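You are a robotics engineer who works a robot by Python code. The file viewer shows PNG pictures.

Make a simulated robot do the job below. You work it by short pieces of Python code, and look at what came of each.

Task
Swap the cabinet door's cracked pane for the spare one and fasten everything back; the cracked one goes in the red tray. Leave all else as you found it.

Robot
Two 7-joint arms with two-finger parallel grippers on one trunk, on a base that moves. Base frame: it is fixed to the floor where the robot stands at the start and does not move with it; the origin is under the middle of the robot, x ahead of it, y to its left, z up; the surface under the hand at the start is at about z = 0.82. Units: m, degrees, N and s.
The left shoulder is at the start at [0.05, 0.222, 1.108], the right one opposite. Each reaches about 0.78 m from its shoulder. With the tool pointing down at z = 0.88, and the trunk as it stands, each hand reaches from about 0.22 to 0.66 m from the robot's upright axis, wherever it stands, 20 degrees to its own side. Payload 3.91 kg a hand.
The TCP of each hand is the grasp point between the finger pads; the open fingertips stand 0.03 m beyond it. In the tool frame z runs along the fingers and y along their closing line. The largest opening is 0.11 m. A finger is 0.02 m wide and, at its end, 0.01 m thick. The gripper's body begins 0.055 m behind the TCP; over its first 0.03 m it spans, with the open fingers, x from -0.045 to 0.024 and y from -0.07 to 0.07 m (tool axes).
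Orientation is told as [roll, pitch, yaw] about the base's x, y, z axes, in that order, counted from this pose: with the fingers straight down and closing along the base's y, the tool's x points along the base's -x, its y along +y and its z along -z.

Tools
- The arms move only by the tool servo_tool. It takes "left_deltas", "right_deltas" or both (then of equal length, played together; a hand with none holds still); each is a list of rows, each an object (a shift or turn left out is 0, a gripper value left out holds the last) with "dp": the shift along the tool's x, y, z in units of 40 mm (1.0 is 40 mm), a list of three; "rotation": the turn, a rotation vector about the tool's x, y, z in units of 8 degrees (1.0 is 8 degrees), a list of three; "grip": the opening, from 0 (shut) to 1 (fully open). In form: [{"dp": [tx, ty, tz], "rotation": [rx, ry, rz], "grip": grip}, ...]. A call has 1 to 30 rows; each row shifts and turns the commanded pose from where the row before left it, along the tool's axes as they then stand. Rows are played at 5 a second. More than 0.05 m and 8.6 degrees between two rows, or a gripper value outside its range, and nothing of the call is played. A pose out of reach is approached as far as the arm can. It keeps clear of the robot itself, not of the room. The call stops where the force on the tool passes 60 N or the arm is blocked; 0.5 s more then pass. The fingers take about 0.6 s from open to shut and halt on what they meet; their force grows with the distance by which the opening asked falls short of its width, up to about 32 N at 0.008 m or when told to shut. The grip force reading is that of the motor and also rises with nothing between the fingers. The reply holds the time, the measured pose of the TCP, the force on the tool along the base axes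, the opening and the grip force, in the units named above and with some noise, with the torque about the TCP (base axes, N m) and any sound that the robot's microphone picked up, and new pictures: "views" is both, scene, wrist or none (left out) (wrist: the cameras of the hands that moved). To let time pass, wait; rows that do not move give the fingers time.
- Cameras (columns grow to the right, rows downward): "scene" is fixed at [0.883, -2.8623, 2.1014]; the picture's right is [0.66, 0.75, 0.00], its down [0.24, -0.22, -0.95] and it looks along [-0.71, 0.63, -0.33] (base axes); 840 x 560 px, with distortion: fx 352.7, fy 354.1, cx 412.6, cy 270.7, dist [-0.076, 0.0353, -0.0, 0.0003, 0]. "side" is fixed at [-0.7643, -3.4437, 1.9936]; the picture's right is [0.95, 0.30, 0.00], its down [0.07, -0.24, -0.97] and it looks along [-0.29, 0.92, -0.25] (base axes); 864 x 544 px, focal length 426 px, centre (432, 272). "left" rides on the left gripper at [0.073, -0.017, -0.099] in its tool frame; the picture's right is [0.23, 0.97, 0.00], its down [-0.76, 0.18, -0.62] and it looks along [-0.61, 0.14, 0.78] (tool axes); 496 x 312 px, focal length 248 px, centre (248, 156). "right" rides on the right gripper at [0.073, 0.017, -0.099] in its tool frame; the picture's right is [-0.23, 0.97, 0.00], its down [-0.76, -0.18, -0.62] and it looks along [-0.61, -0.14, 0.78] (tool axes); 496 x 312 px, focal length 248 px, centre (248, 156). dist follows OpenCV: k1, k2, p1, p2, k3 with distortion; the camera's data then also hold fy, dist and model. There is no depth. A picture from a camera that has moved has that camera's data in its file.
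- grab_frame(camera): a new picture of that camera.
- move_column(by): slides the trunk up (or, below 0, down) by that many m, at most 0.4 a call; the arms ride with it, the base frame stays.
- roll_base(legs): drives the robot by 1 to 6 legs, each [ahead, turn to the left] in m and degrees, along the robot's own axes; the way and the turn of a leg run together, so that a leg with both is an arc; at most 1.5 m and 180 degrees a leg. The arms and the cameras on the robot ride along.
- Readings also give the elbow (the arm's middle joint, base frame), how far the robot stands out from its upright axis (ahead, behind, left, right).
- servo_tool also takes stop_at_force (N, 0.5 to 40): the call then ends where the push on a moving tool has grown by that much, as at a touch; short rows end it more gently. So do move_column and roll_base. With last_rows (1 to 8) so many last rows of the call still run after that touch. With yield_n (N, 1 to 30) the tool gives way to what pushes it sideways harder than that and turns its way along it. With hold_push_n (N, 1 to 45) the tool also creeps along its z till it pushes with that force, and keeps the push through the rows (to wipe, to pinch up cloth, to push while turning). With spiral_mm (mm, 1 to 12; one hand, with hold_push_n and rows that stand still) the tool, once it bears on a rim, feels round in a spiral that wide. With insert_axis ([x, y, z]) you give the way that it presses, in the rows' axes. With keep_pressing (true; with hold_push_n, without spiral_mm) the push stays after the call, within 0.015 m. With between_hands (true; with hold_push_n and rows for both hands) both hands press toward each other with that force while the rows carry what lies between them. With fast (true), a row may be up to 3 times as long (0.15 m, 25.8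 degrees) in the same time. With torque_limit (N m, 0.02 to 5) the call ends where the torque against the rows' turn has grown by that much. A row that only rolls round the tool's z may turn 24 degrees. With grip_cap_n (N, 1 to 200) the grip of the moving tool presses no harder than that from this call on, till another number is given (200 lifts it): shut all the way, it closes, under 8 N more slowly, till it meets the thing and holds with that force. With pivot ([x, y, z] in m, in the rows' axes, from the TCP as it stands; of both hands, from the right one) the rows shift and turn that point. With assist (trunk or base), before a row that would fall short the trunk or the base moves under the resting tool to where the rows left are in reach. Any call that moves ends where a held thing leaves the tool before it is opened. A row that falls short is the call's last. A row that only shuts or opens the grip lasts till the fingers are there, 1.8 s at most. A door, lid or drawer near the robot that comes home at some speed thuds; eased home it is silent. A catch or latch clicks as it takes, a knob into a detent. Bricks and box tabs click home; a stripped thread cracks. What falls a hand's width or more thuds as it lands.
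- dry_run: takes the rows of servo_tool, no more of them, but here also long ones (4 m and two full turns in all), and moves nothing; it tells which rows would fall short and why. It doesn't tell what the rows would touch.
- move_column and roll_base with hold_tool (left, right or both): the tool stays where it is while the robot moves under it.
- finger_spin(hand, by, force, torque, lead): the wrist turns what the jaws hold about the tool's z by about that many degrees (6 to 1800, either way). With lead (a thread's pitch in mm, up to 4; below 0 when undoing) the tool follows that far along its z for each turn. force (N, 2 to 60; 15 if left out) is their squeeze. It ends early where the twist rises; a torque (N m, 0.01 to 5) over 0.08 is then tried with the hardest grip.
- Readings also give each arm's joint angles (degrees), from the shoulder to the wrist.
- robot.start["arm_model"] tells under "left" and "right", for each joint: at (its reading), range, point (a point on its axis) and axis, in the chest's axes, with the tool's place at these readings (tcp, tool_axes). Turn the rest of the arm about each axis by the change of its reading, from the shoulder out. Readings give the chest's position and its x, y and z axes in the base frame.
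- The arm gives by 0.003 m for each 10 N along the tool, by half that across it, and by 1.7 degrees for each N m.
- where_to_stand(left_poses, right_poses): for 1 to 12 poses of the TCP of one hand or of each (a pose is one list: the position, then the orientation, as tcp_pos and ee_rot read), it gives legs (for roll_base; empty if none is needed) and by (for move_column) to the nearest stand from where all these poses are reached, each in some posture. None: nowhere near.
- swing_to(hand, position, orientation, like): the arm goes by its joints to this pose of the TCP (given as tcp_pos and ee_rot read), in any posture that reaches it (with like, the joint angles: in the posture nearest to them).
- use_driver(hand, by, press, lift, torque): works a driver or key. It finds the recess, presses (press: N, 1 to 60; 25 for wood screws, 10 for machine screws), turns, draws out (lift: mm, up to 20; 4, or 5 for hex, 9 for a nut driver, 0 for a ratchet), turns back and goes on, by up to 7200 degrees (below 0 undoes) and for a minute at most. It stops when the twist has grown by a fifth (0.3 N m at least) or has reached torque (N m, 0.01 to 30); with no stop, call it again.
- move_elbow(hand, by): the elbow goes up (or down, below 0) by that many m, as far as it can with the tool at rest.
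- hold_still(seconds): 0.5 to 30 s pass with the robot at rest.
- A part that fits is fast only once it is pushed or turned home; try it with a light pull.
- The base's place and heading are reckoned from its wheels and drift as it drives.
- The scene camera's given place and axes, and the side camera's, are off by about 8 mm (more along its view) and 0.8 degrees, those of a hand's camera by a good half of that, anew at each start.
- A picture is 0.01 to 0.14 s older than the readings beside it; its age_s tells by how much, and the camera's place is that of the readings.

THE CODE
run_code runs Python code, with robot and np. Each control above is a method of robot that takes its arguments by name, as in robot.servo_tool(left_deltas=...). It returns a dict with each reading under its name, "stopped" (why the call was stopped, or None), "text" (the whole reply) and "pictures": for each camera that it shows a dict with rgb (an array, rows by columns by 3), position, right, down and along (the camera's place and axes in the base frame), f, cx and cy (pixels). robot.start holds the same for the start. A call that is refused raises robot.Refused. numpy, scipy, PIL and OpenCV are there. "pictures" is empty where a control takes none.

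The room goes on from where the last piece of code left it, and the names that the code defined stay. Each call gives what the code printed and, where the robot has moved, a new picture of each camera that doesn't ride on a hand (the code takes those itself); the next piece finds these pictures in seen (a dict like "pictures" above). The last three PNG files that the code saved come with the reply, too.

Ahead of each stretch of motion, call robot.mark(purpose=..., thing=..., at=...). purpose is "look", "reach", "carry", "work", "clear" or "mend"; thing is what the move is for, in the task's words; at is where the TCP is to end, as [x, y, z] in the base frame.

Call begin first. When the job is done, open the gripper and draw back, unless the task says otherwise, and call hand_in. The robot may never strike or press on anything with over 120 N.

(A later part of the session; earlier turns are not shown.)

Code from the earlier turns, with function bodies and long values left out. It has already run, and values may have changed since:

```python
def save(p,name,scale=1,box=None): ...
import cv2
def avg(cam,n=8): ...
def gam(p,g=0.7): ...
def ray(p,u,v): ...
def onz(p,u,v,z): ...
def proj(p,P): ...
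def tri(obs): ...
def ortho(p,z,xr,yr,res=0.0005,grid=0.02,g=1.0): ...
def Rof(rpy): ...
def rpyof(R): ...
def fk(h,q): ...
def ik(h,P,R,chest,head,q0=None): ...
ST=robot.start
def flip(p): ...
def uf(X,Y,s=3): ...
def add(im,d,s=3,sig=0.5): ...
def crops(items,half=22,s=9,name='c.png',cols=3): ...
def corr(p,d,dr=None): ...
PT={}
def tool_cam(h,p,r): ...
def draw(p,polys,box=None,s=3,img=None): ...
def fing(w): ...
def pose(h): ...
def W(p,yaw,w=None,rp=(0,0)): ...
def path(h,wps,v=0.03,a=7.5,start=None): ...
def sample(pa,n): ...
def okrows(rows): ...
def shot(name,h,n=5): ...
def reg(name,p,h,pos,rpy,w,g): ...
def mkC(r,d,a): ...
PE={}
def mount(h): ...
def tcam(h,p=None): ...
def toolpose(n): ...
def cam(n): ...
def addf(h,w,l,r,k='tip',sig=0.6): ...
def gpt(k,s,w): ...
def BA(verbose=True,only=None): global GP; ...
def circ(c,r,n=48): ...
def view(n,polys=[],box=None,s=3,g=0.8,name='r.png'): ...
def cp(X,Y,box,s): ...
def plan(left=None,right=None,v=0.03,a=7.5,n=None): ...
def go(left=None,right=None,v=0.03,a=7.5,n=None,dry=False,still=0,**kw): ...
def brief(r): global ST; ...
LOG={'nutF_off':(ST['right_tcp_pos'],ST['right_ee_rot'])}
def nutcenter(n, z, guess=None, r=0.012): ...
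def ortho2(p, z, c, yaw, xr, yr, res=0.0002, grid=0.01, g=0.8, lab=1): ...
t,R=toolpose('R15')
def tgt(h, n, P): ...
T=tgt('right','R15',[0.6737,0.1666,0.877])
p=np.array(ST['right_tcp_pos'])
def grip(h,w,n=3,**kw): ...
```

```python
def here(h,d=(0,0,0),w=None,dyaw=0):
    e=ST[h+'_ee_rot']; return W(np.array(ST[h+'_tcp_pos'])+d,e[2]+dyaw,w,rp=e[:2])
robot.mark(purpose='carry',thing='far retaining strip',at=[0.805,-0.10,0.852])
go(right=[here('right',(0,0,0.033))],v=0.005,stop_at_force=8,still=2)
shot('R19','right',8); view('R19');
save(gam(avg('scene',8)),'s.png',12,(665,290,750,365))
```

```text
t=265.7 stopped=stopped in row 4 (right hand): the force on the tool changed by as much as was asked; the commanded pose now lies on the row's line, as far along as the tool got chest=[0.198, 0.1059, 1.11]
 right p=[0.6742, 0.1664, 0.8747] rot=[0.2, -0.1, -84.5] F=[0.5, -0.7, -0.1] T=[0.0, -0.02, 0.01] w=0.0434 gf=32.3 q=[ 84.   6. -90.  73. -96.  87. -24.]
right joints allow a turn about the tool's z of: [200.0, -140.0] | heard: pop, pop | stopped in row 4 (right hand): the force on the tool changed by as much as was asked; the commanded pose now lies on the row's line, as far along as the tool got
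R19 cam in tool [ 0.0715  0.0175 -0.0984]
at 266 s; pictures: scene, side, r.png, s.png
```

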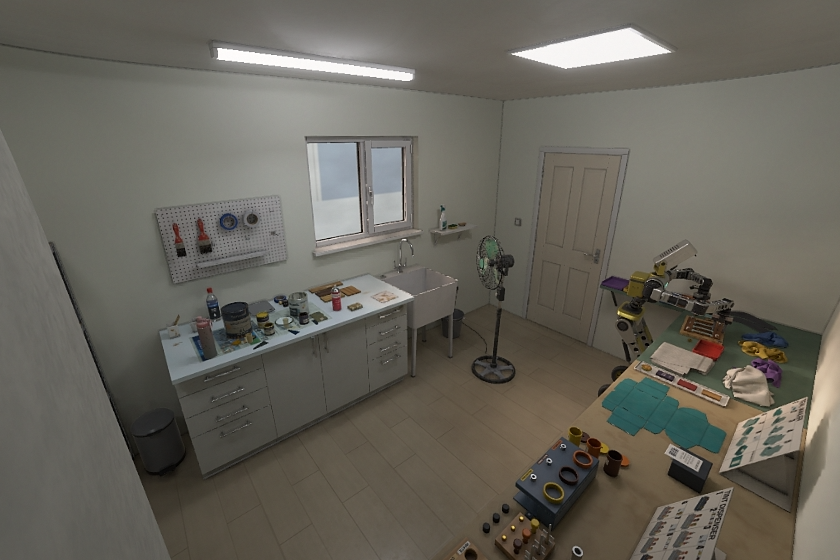

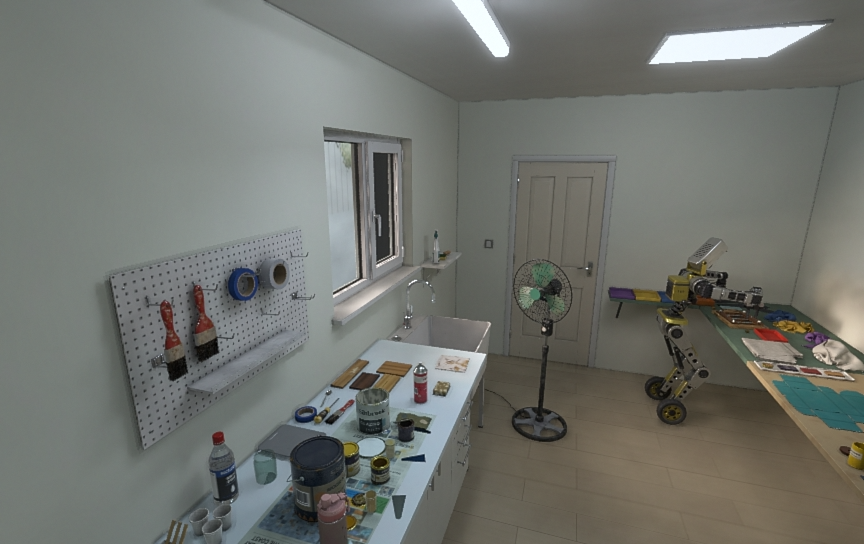

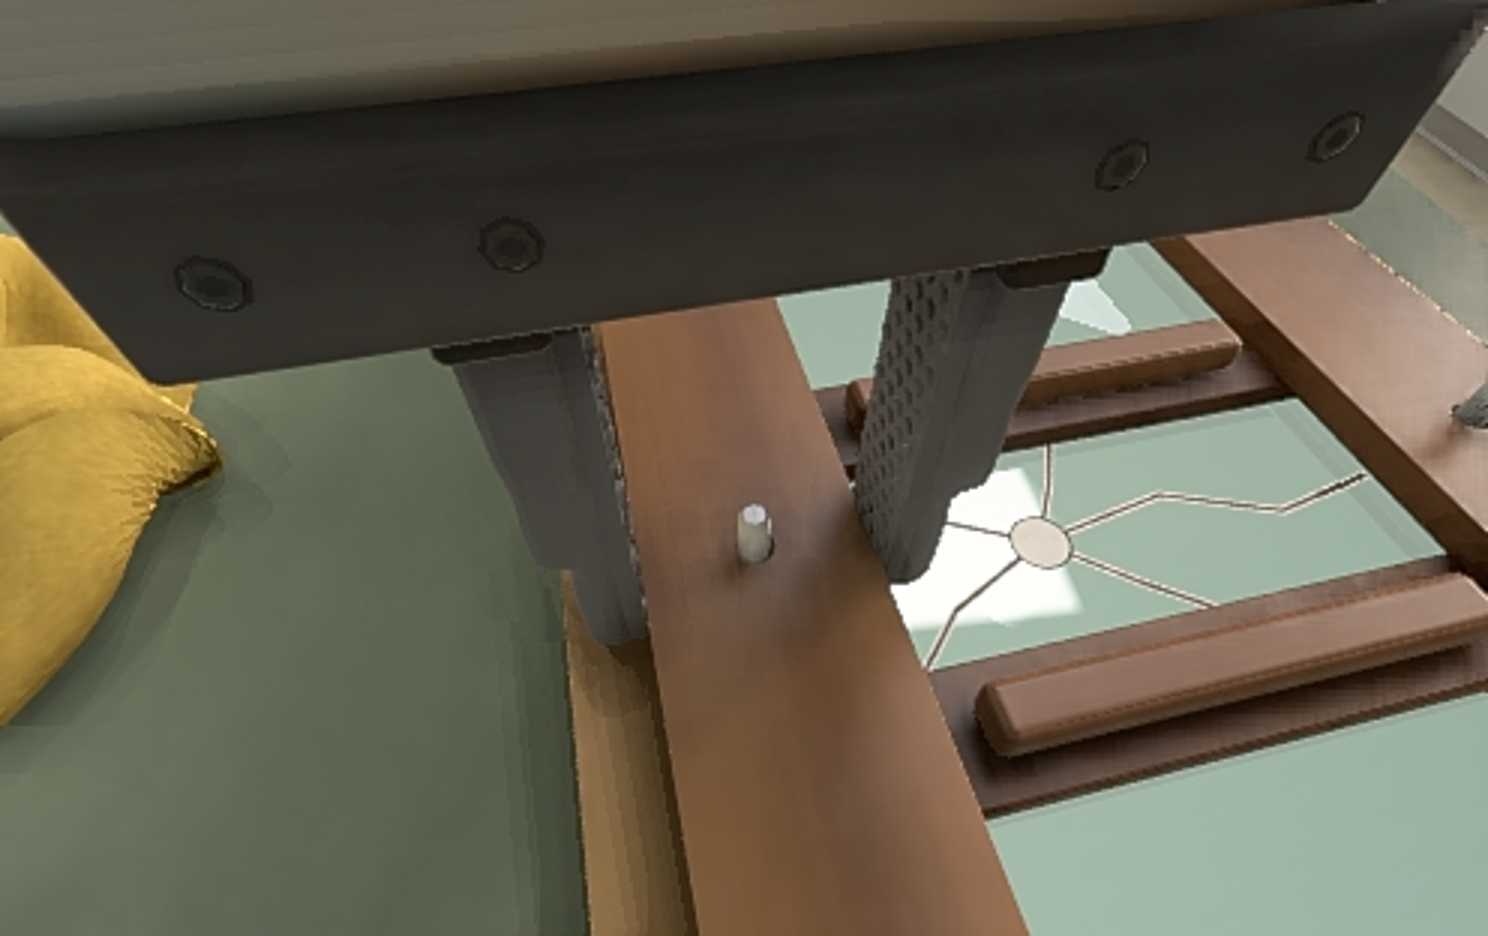

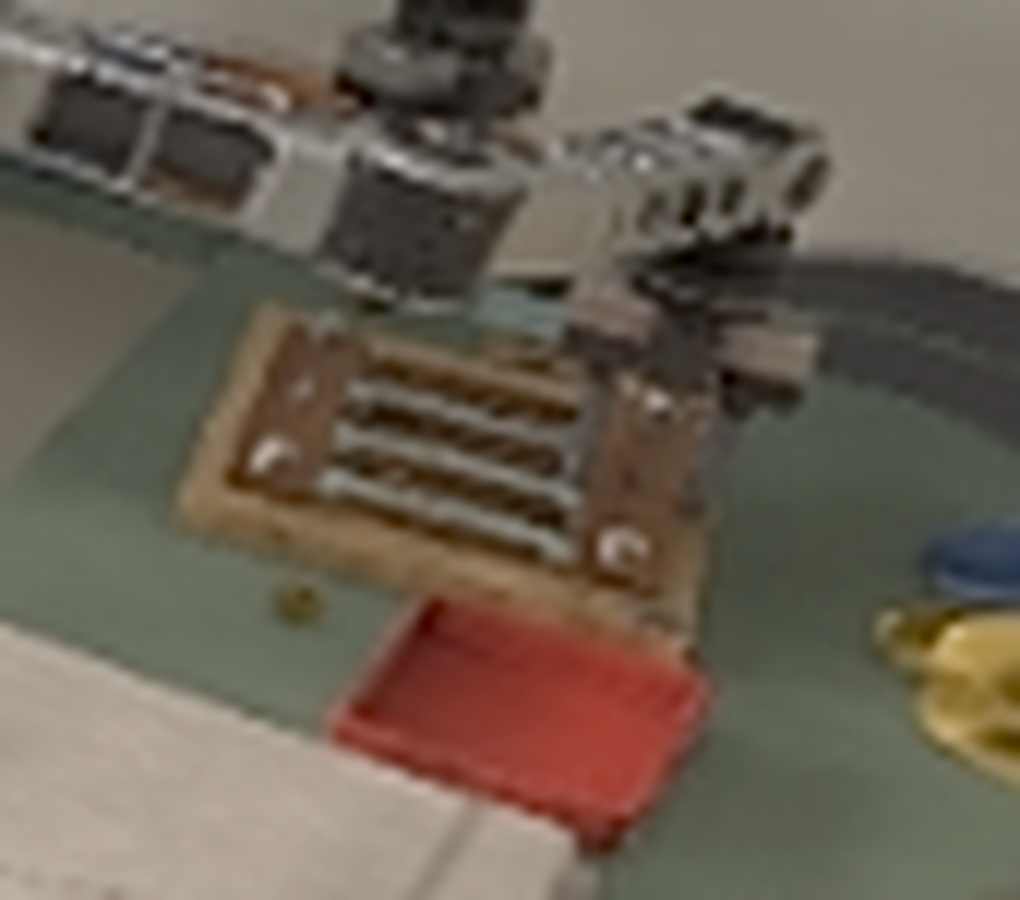

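```python
go(right=[here('right',(0,0,0.034))],v=0.005,stop_at_force=6,still=2)
shot('R20','right',8); view('R20'); shot('L20','left',8); view('L20',box=(190,60,330,130),s=9,name='l.png');
save(gam(avg('scene',8)),'s.png',12,(665,290,750,365))
```

```text
t=267.9 stopped=None chest=[0.1981, 0.1059, 1.1099]
 right p=[0.6733, 0.1659, 0.9089] rot=[0.2, -0.1, -84.5] F=[0.4, 0.4, -0.4] T=[0.01, -0.01, 0.02] w=0.0434 gf=32.3 q=[ 87.   6. -88.  74. -93.  91. -24.]
right joints allow a turn about the tool's z of: [190.0, -140.0]
R20 cam in tool [ 0.0723  0.0179 -0.0981]
L20 cam in tool [ 0.0744 -0.0193 -0.0995]
at 268 s; pictures: scene, side, r.png, l.png, s.png
```

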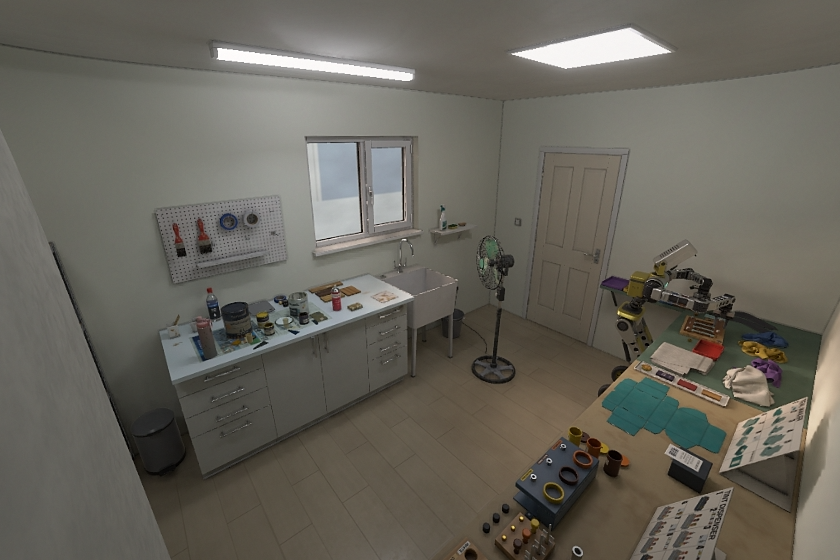

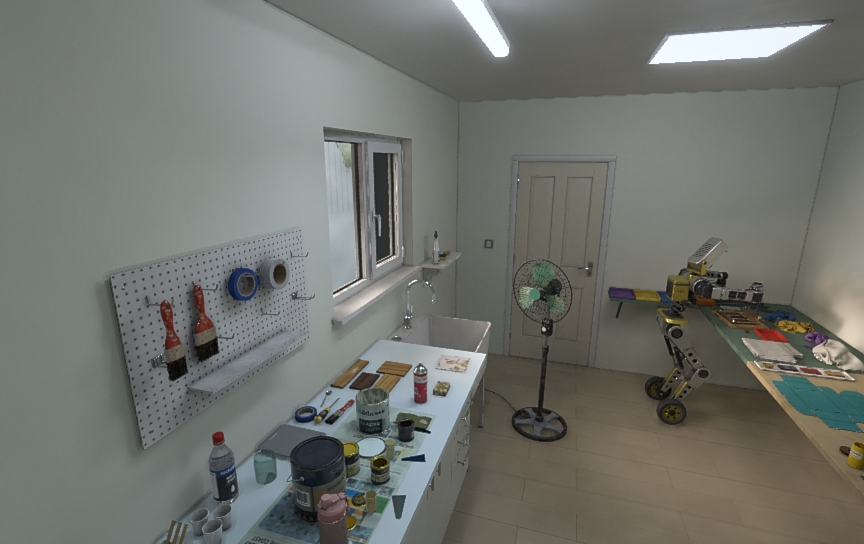

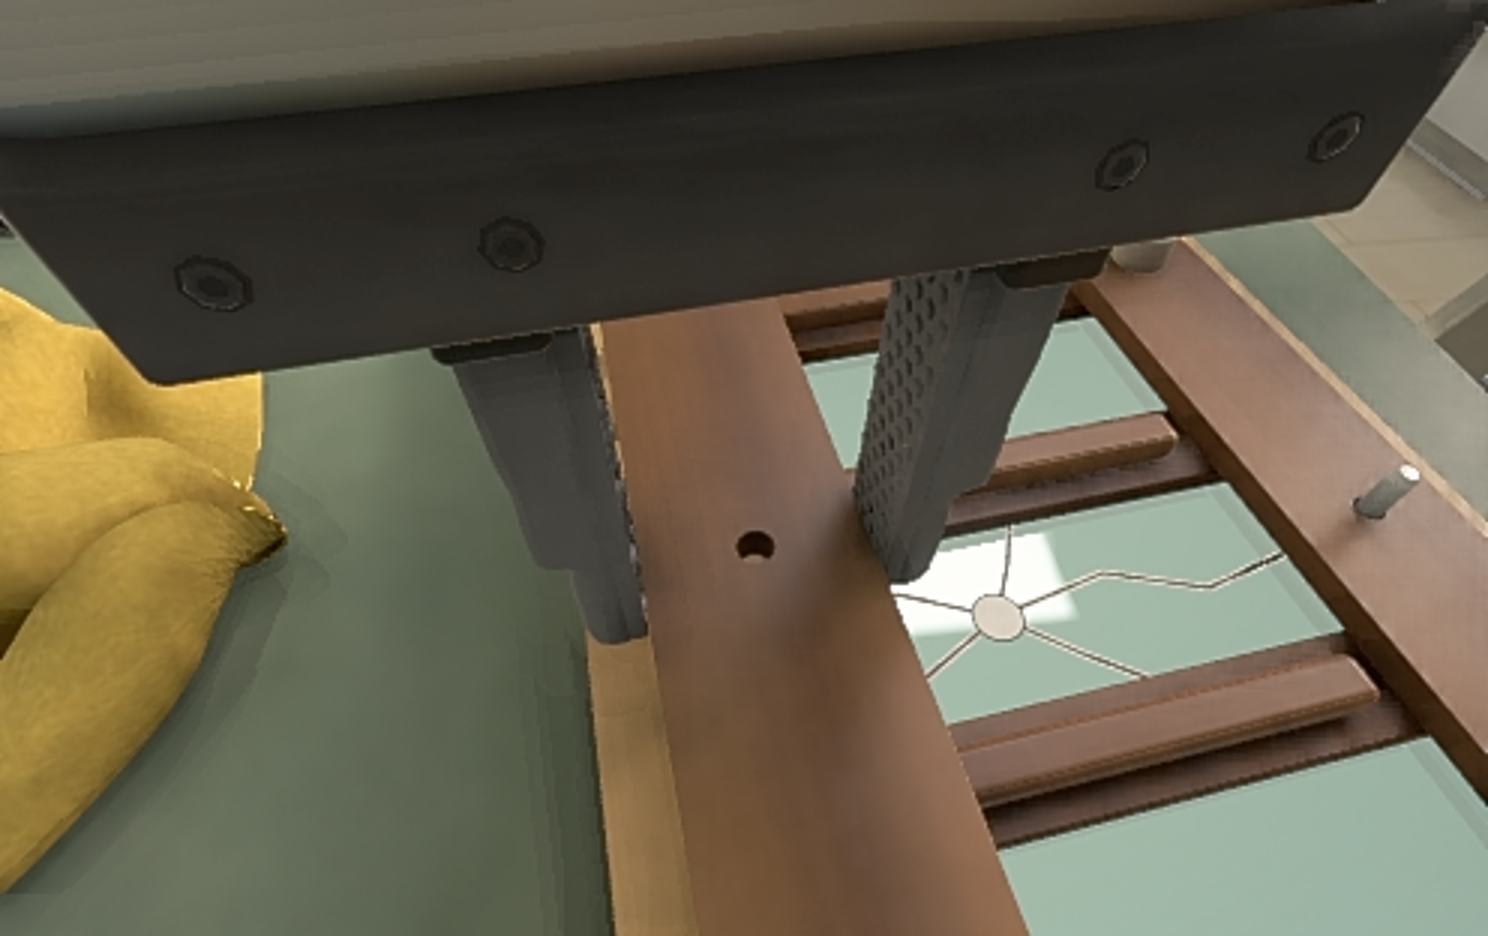

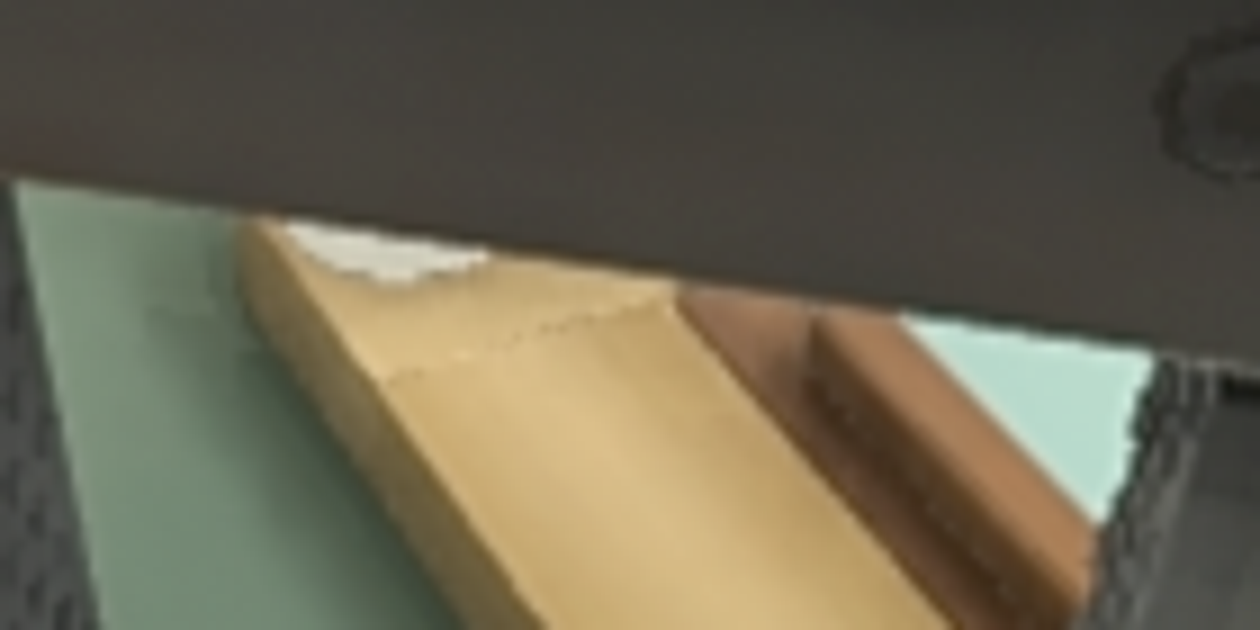

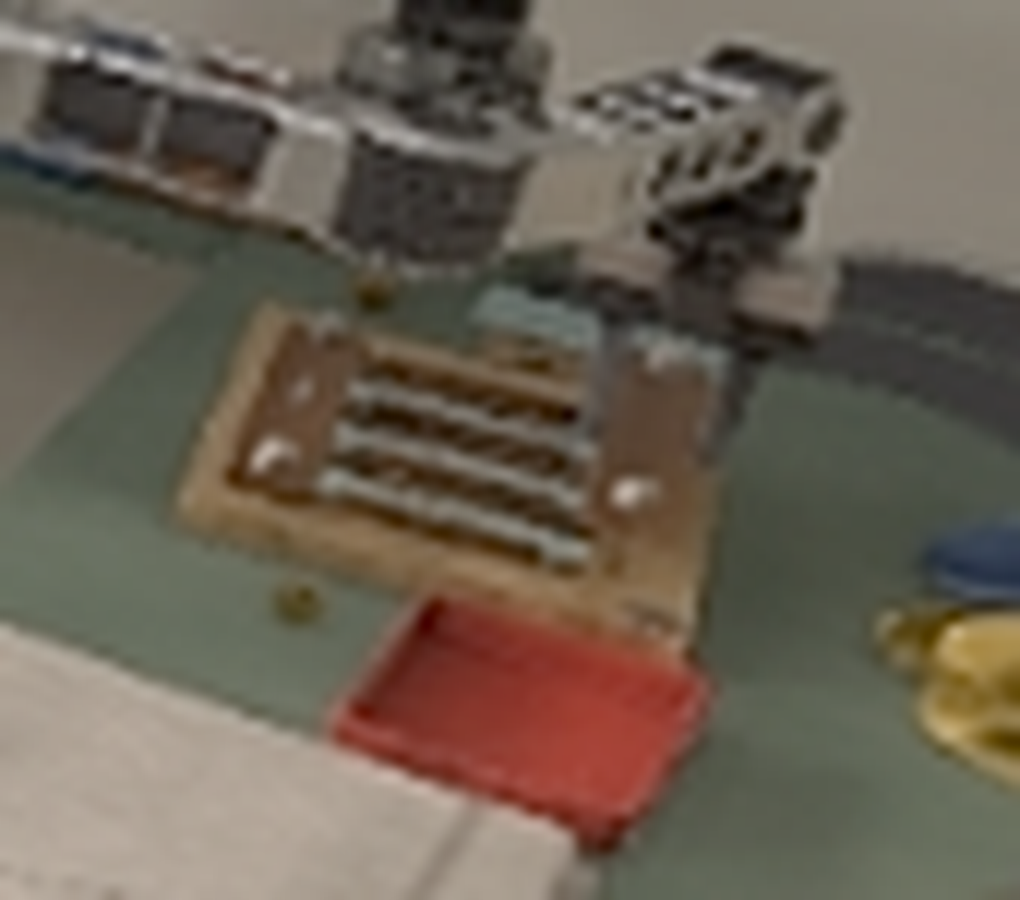

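```python
a=ortho(cam('R11'),0.82,(0.56,0.92),(-0.32,0.10),0.0006,0.04,0.8); b=ortho(cam('R2'),0.82,(0.56,0.92),(-0.36,0.10),0.0006,0.04,0.8)
save(np.hstack([a,b]),'a.png')
save(ortho(cam('R4'),0.825,(0.66,0.92),(-0.06,0.24),0.0004,0.02,0.8),'r.png')
print(tri([(cam('R4'),*uf(316,567)),(cam('R20'),*uf(286,538)),(cam('R3'),*uf(186,527))]))
print(tri([(cam('R2'),*uf(1112,627)),(cam('R11'),*uf(742,697))]))
```

```text
(array([0.72840633, 0.1915376 , 0.93972817]), [array([-18. , -12.8]), array([ 0.6, -0.5]), array([ 3.1, 13.1])])
(array([ 0.62183546, -0.05883317,  0.84341069]), [array([-0.3, -0.1]), array([ 0.3, -0.3])])
at 268 s; pictures: a.png, r.png
```

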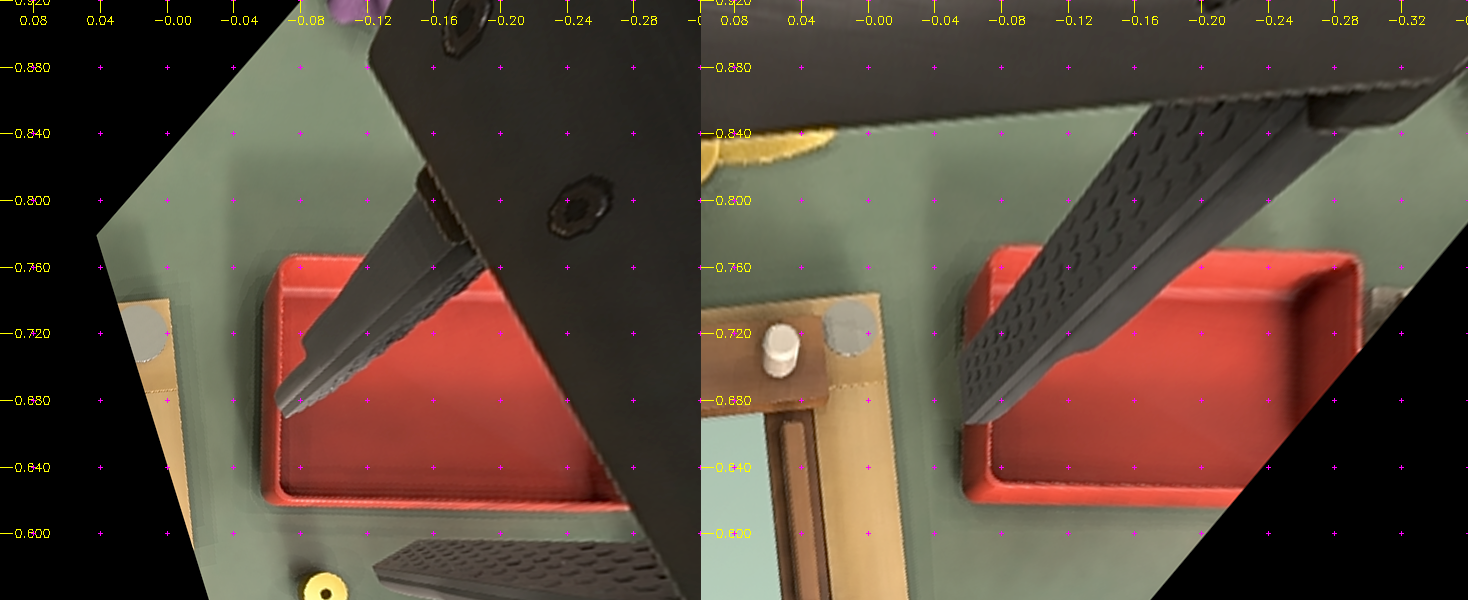

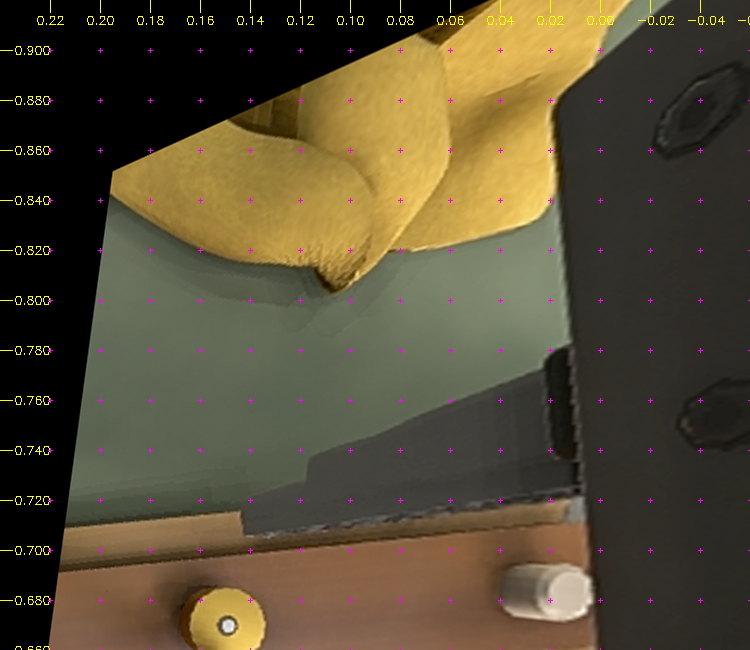

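```python
LOG['batF_above']=(ST['right_tcp_pos'],ST['right_ee_rot'])
rw=[W((0.745,0.03,0.916),-85),W((0.795,-0.075,0.905),-86),W((0.80,-0.095,0.872),-86)]
lw=[W((0.507,0.27,0.925),-58),W((0.5102,0.151,0.905),-84.4)]
go(left=lw,right=rw,dry=True,v=0.025)
go(left=lw,right=rw,still=1,v=0.025); shot('L21','left',8); shot('R21','right')
view('L21',name='l.png'); view('R21');
```

```text
14 every row is in reach
t=271.1 stopped=None chest=[0.1987, 0.1063, 1.1077]
 left p=[0.5101, 0.1521, 0.9067] rot=[0.2, 0.2, -84.6] F=[-0.2, 0.6, 0.8] T=[0.0, 0.01, 0.01] w=0.0561 gf=0.0 q=[ 80.  20. -83. 119.  83. -98.   9.]
 right p=[0.8013, -0.0949, 0.8703] rot=[0.4, -0.2, -86.0] F=[-0.9, -0.5, -0.9] T=[0.01, -0.03, -0.02] w=0.0434 gf=32.2 q=[ 84.  30. -88.  56. -94.  86. -64.]
left joints allow a turn about the tool's z of: [180.0, -160.0] | right joints allow a turn about the tool's z of: [230.0, -100.0]
L21 cam in tool [ 0.0726 -0.0192 -0.0989]
R21 cam in tool [ 0.0736  0.0175 -0.0996]
at 271 s; pictures: scene, side, l.png, r.png
```

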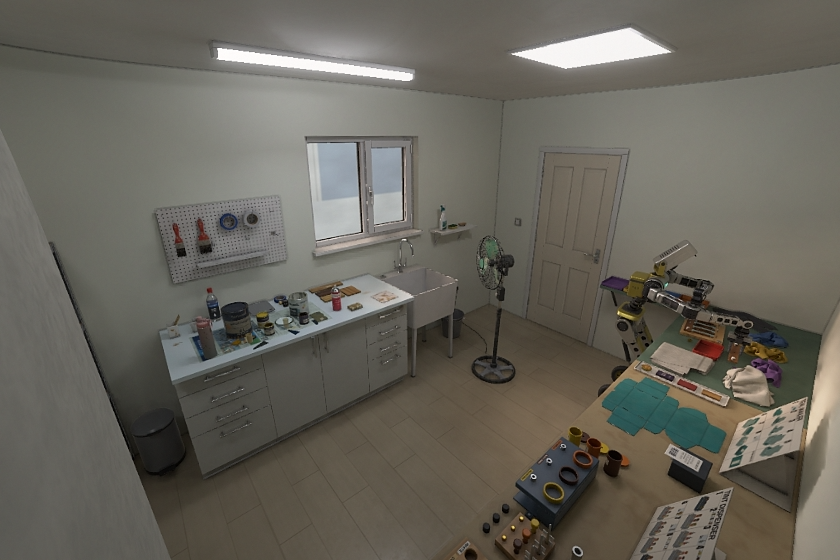

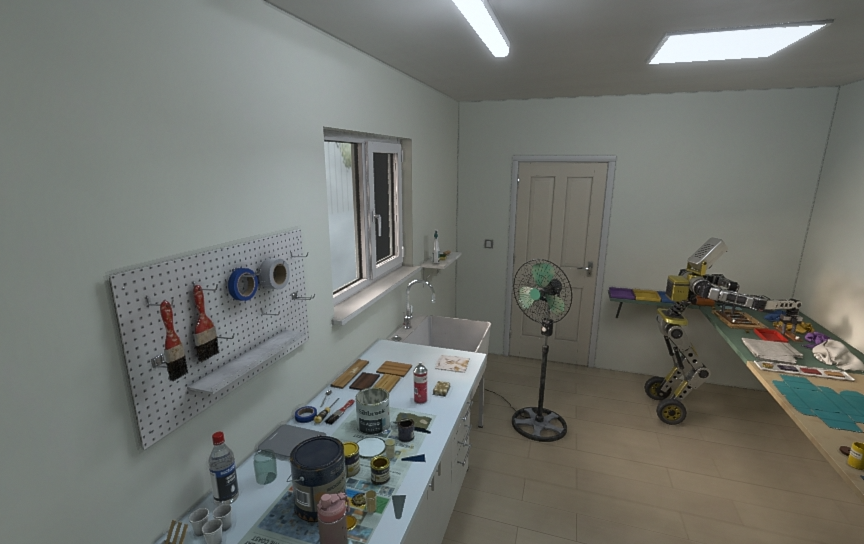

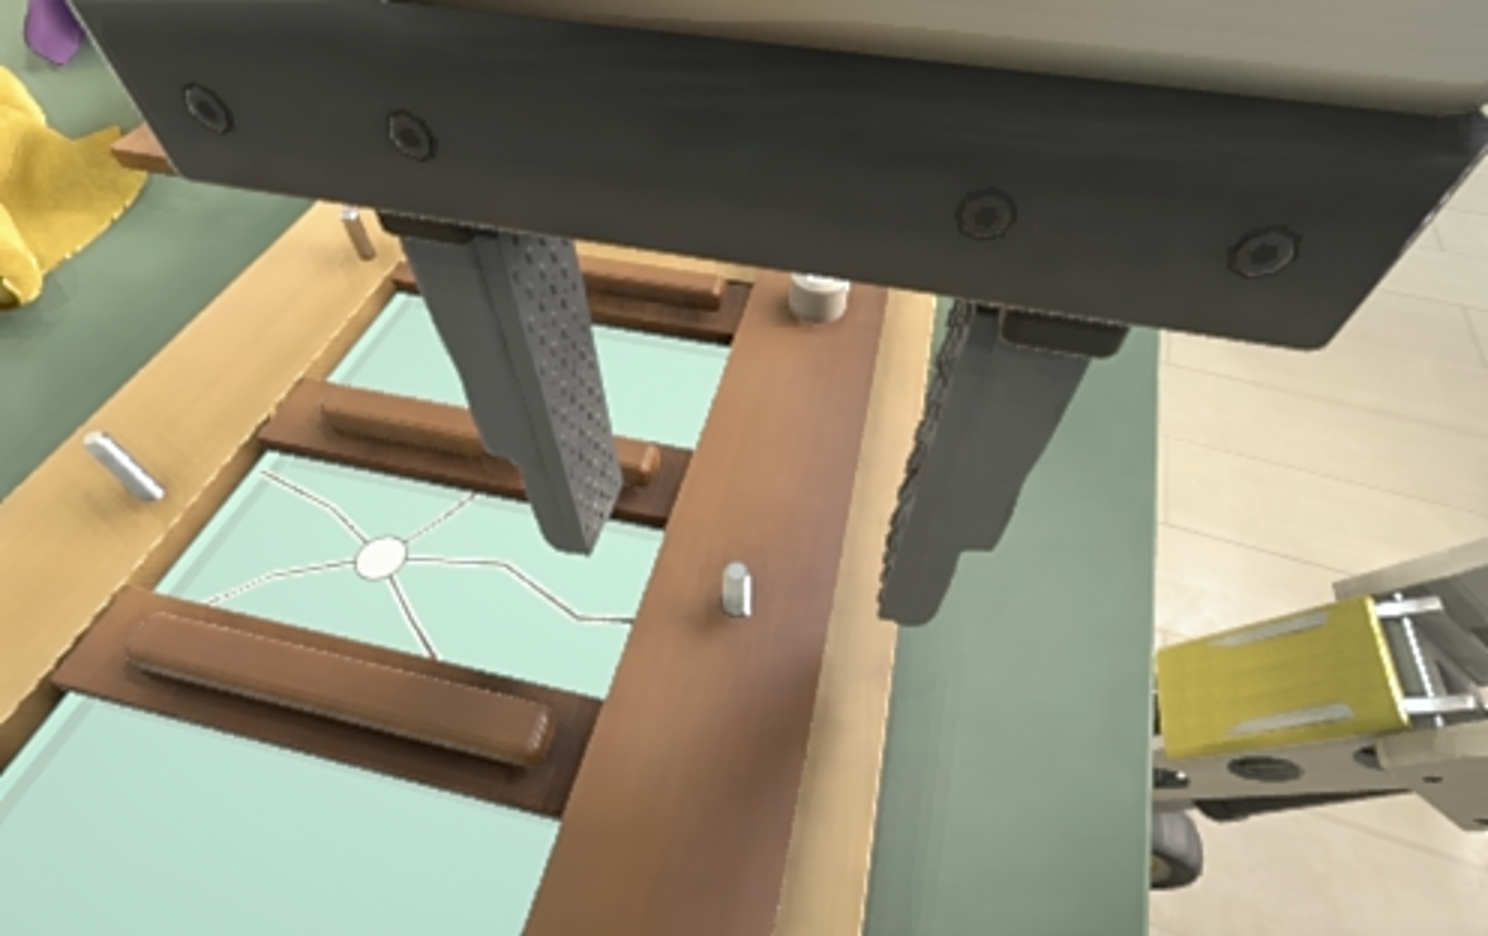

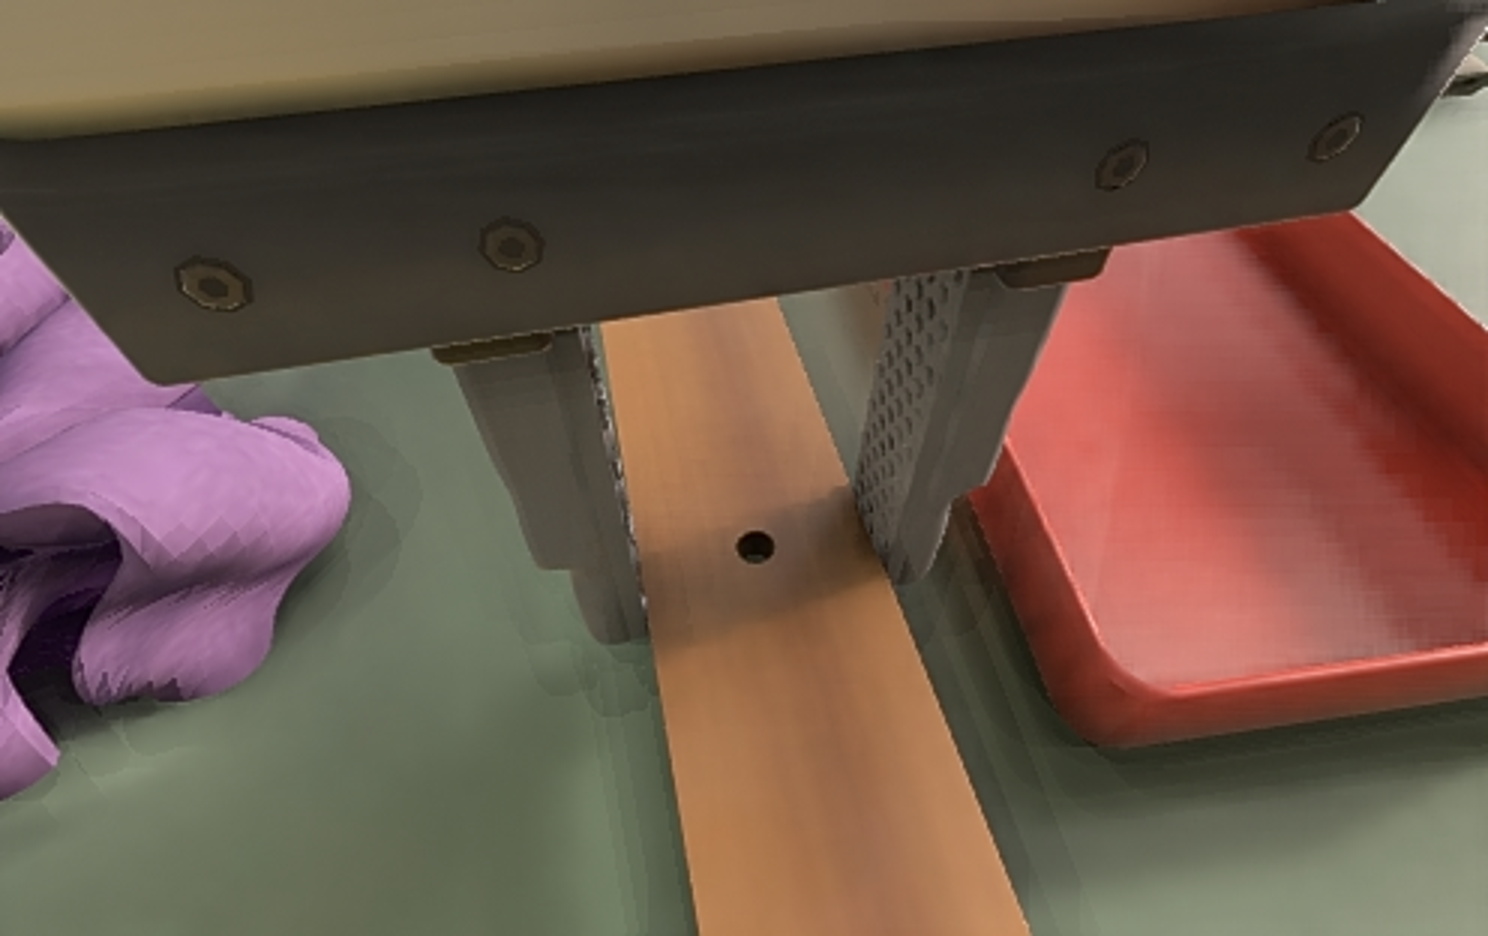

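```python
go(right=[here('right',(0,0,-0.024))],v=0.003,stop_at_force=3)
LOG['batF_down']=(ST['right_tcp_pos'],ST['right_ee_rot'])
shot('R22','right')
add('L21',dict(stF=(96,438),stN=(737,571),crack=(381,557),c1=(503,565),c2=(578,618),c3=(276,574)))
BA(verbose=False); print(PE['L21'],PT['stF'],PT['stN'])
save(ortho2(cam('L21'),0.848,PT['stN'],5.6,(-0.05,0.06),(-0.13,0.09),0.0002,0.01),'l.png')
save(ortho2(cam('L21'),0.838,PT['stF'],5.6,(-0.16,0.05),(-0.14,0.10),0.0002,0.01),'a.png')
```

```text
t=273.3 stopped=None chest=[0.1985, 0.1064, 1.1077]
 right p=[0.799, -0.0951, 0.8499] rot=[0.4, -0.1, -86.0] F=[-0.5, 0.5, 1.6] T=[-0.06, 0.02, -0.01] w=0.0434 gf=31.6 q=[ 82.  30. -89.  56. -94.  84. -64.]
right joints allow a turn about the tool's z of: [230.0, -100.0]
R22 cam in tool [ 0.0715  0.0179 -0.0978]
[-0.00112457 -0.00010163 -0.00041395 -0.00023106  0.00096833  0.00048625] [0.67384083 0.16657763 0.86331855] [0.5103807  0.15098237 0.86356783]
at 273 s; pictures: scene, side, l.png, a.png
```

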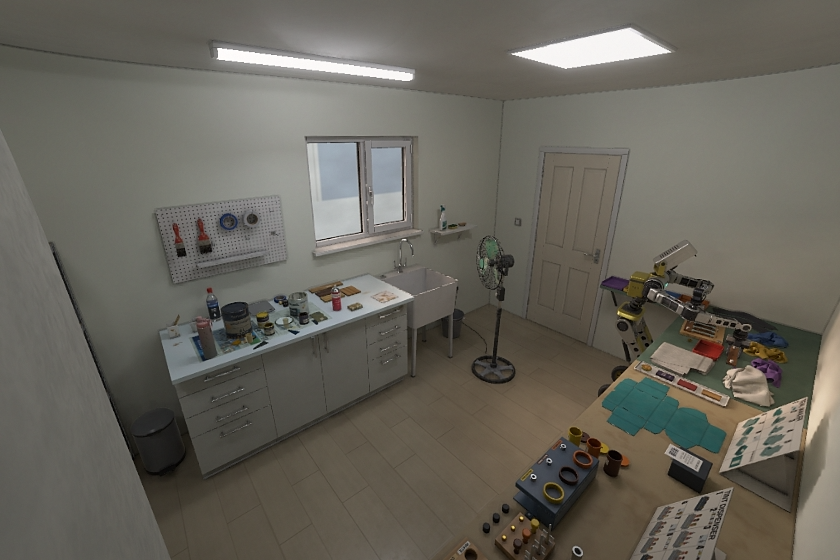

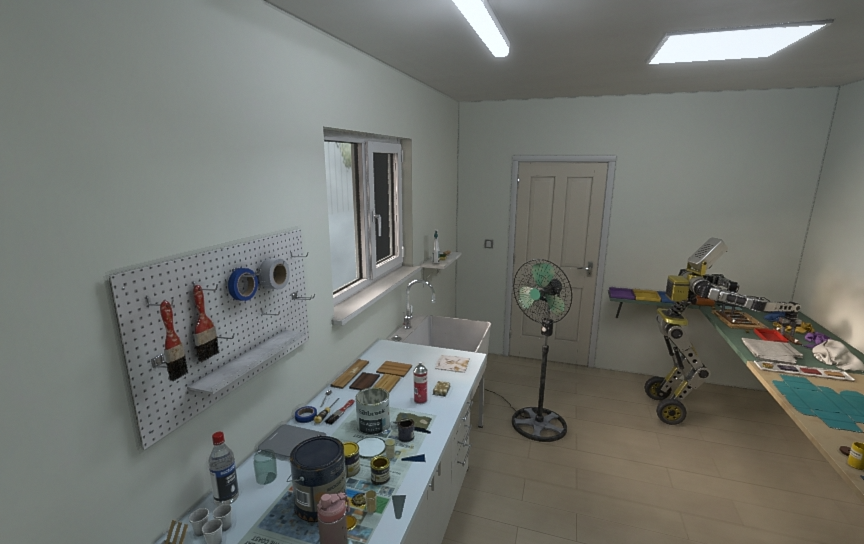

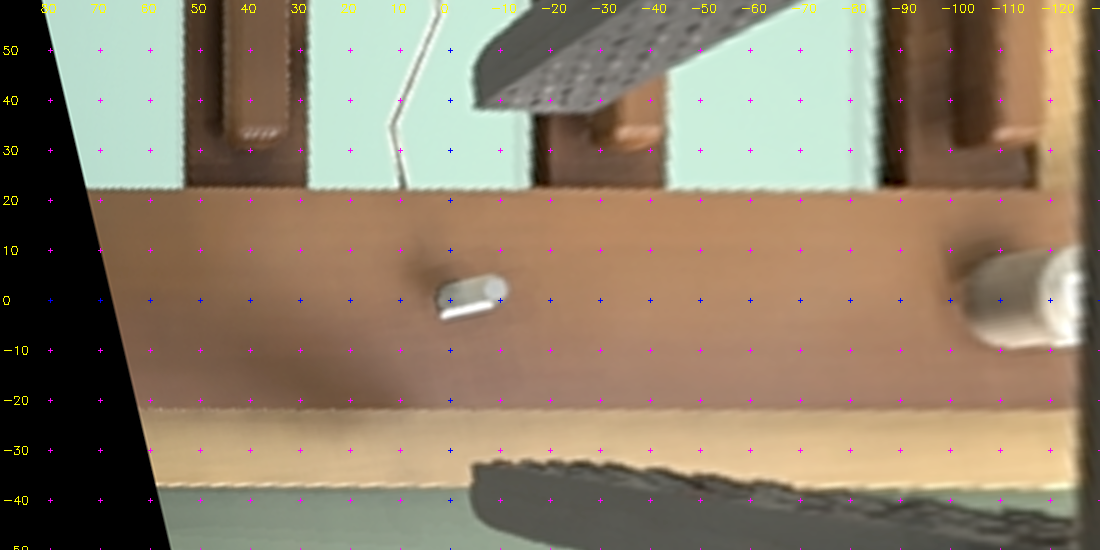

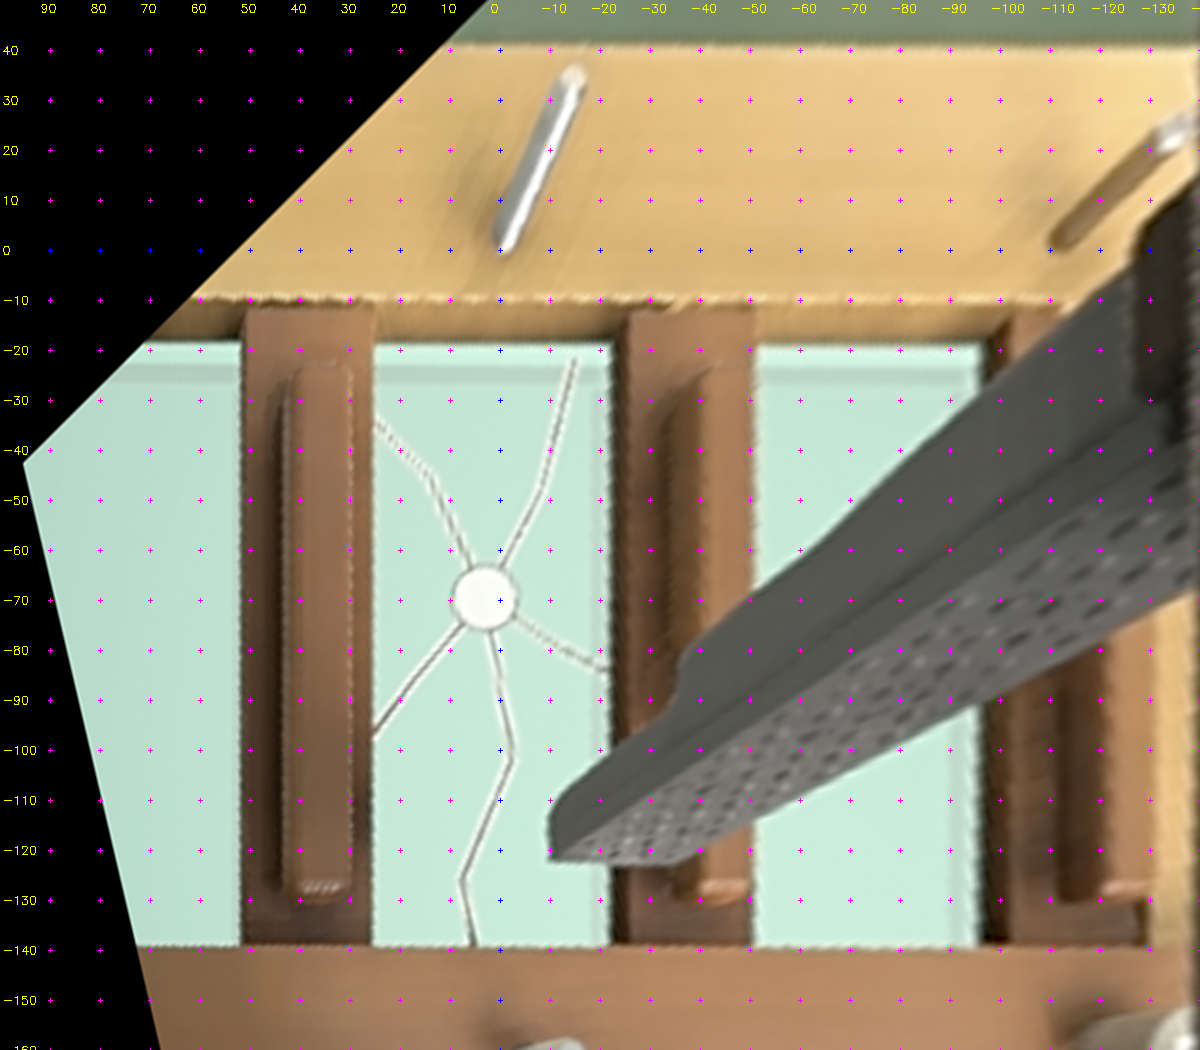

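```python
robot.mark(purpose='clear',thing='far retaining strip',at=[0.70,-0.04,0.93])
go(right=[here('right',w=0.054)],n=1); shot('R23','right')
robot.mark(purpose='reach',thing='near retaining strip of the cabinet door',at=[0.5106,0.151,0.8705])
T=tgt('left','L21',[0.5106,0.151,0.877]); p=np.array(ST['right_tcp_pos'])
go(right=[W(p+[0,0,0.045],-84,0.056),W((0.76,-0.075,0.925),-60,0.05)],left=[W(T+[0,0,0.012],-84.4),W(T,-84.4)],still=1)
shot('L24','left'); shot('R24','right')
save(ortho2(cam('L24'),0.848,PT['stN'],5.6,(-0.05,0.06),(-0.13,0.09),0.0002,0.01),'l.png'); view('R24')
save(np.hstack([view(n,box=(190,140,320,230),s=4,name=None) for n in('R21','R22','R23')]),'c.png')
```

```text
t=273.9 stopped=None chest=[0.1985, 0.1063, 1.1077]
 right p=[0.7987, -0.0951, 0.8495] rot=[0.2, -0.1, -85.9] F=[-0.6, 0.3, 2.5] T=[0.04, 0.11, 0.03] w=0.0536 gf=0.2 q=[ 82.  30. -89.  56. -94.  84. -64.]
right joints allow a turn about the tool's z of: [230.0, -100.0]
R23 cam in tool [ 0.0717  0.0189 -0.0986]
t=275.8 stopped=None chest=[0.1987, 0.1063, 1.1077]
 left p=[0.5109, 0.1518, 0.8753] rot=[-0.2, -0.2, -84.5] F=[0.2, 0.2, -0.1] T=[-0.02, -0.02, -0.01] w=0.0561 gf=0.0 q=[ 77.  20. -86. 118.  79. -95.   7.]
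 right p=[0.7616, -0.0739, 0.9263] rot=[0.0, -0.1, -60.2] F=[0.4, 0.0, 0.1] T=[0.0, -0.04, 0.01] w=0.0506 gf=0.2 q=[ 89.  36. -87.  72. -92.  92. -79.]
left joints allow a turn about the tool's z of: [180.0, -170.0] | right joints allow a turn about the tool's z of: [250.0, -90.0]
L24 cam in tool [ 0.0706 -0.0185 -0.1009]
R24 cam in tool [ 0.0721  0.0177 -0.0964]
at 276 s; pictures: scene, side, l.png, r.png, c.png
```

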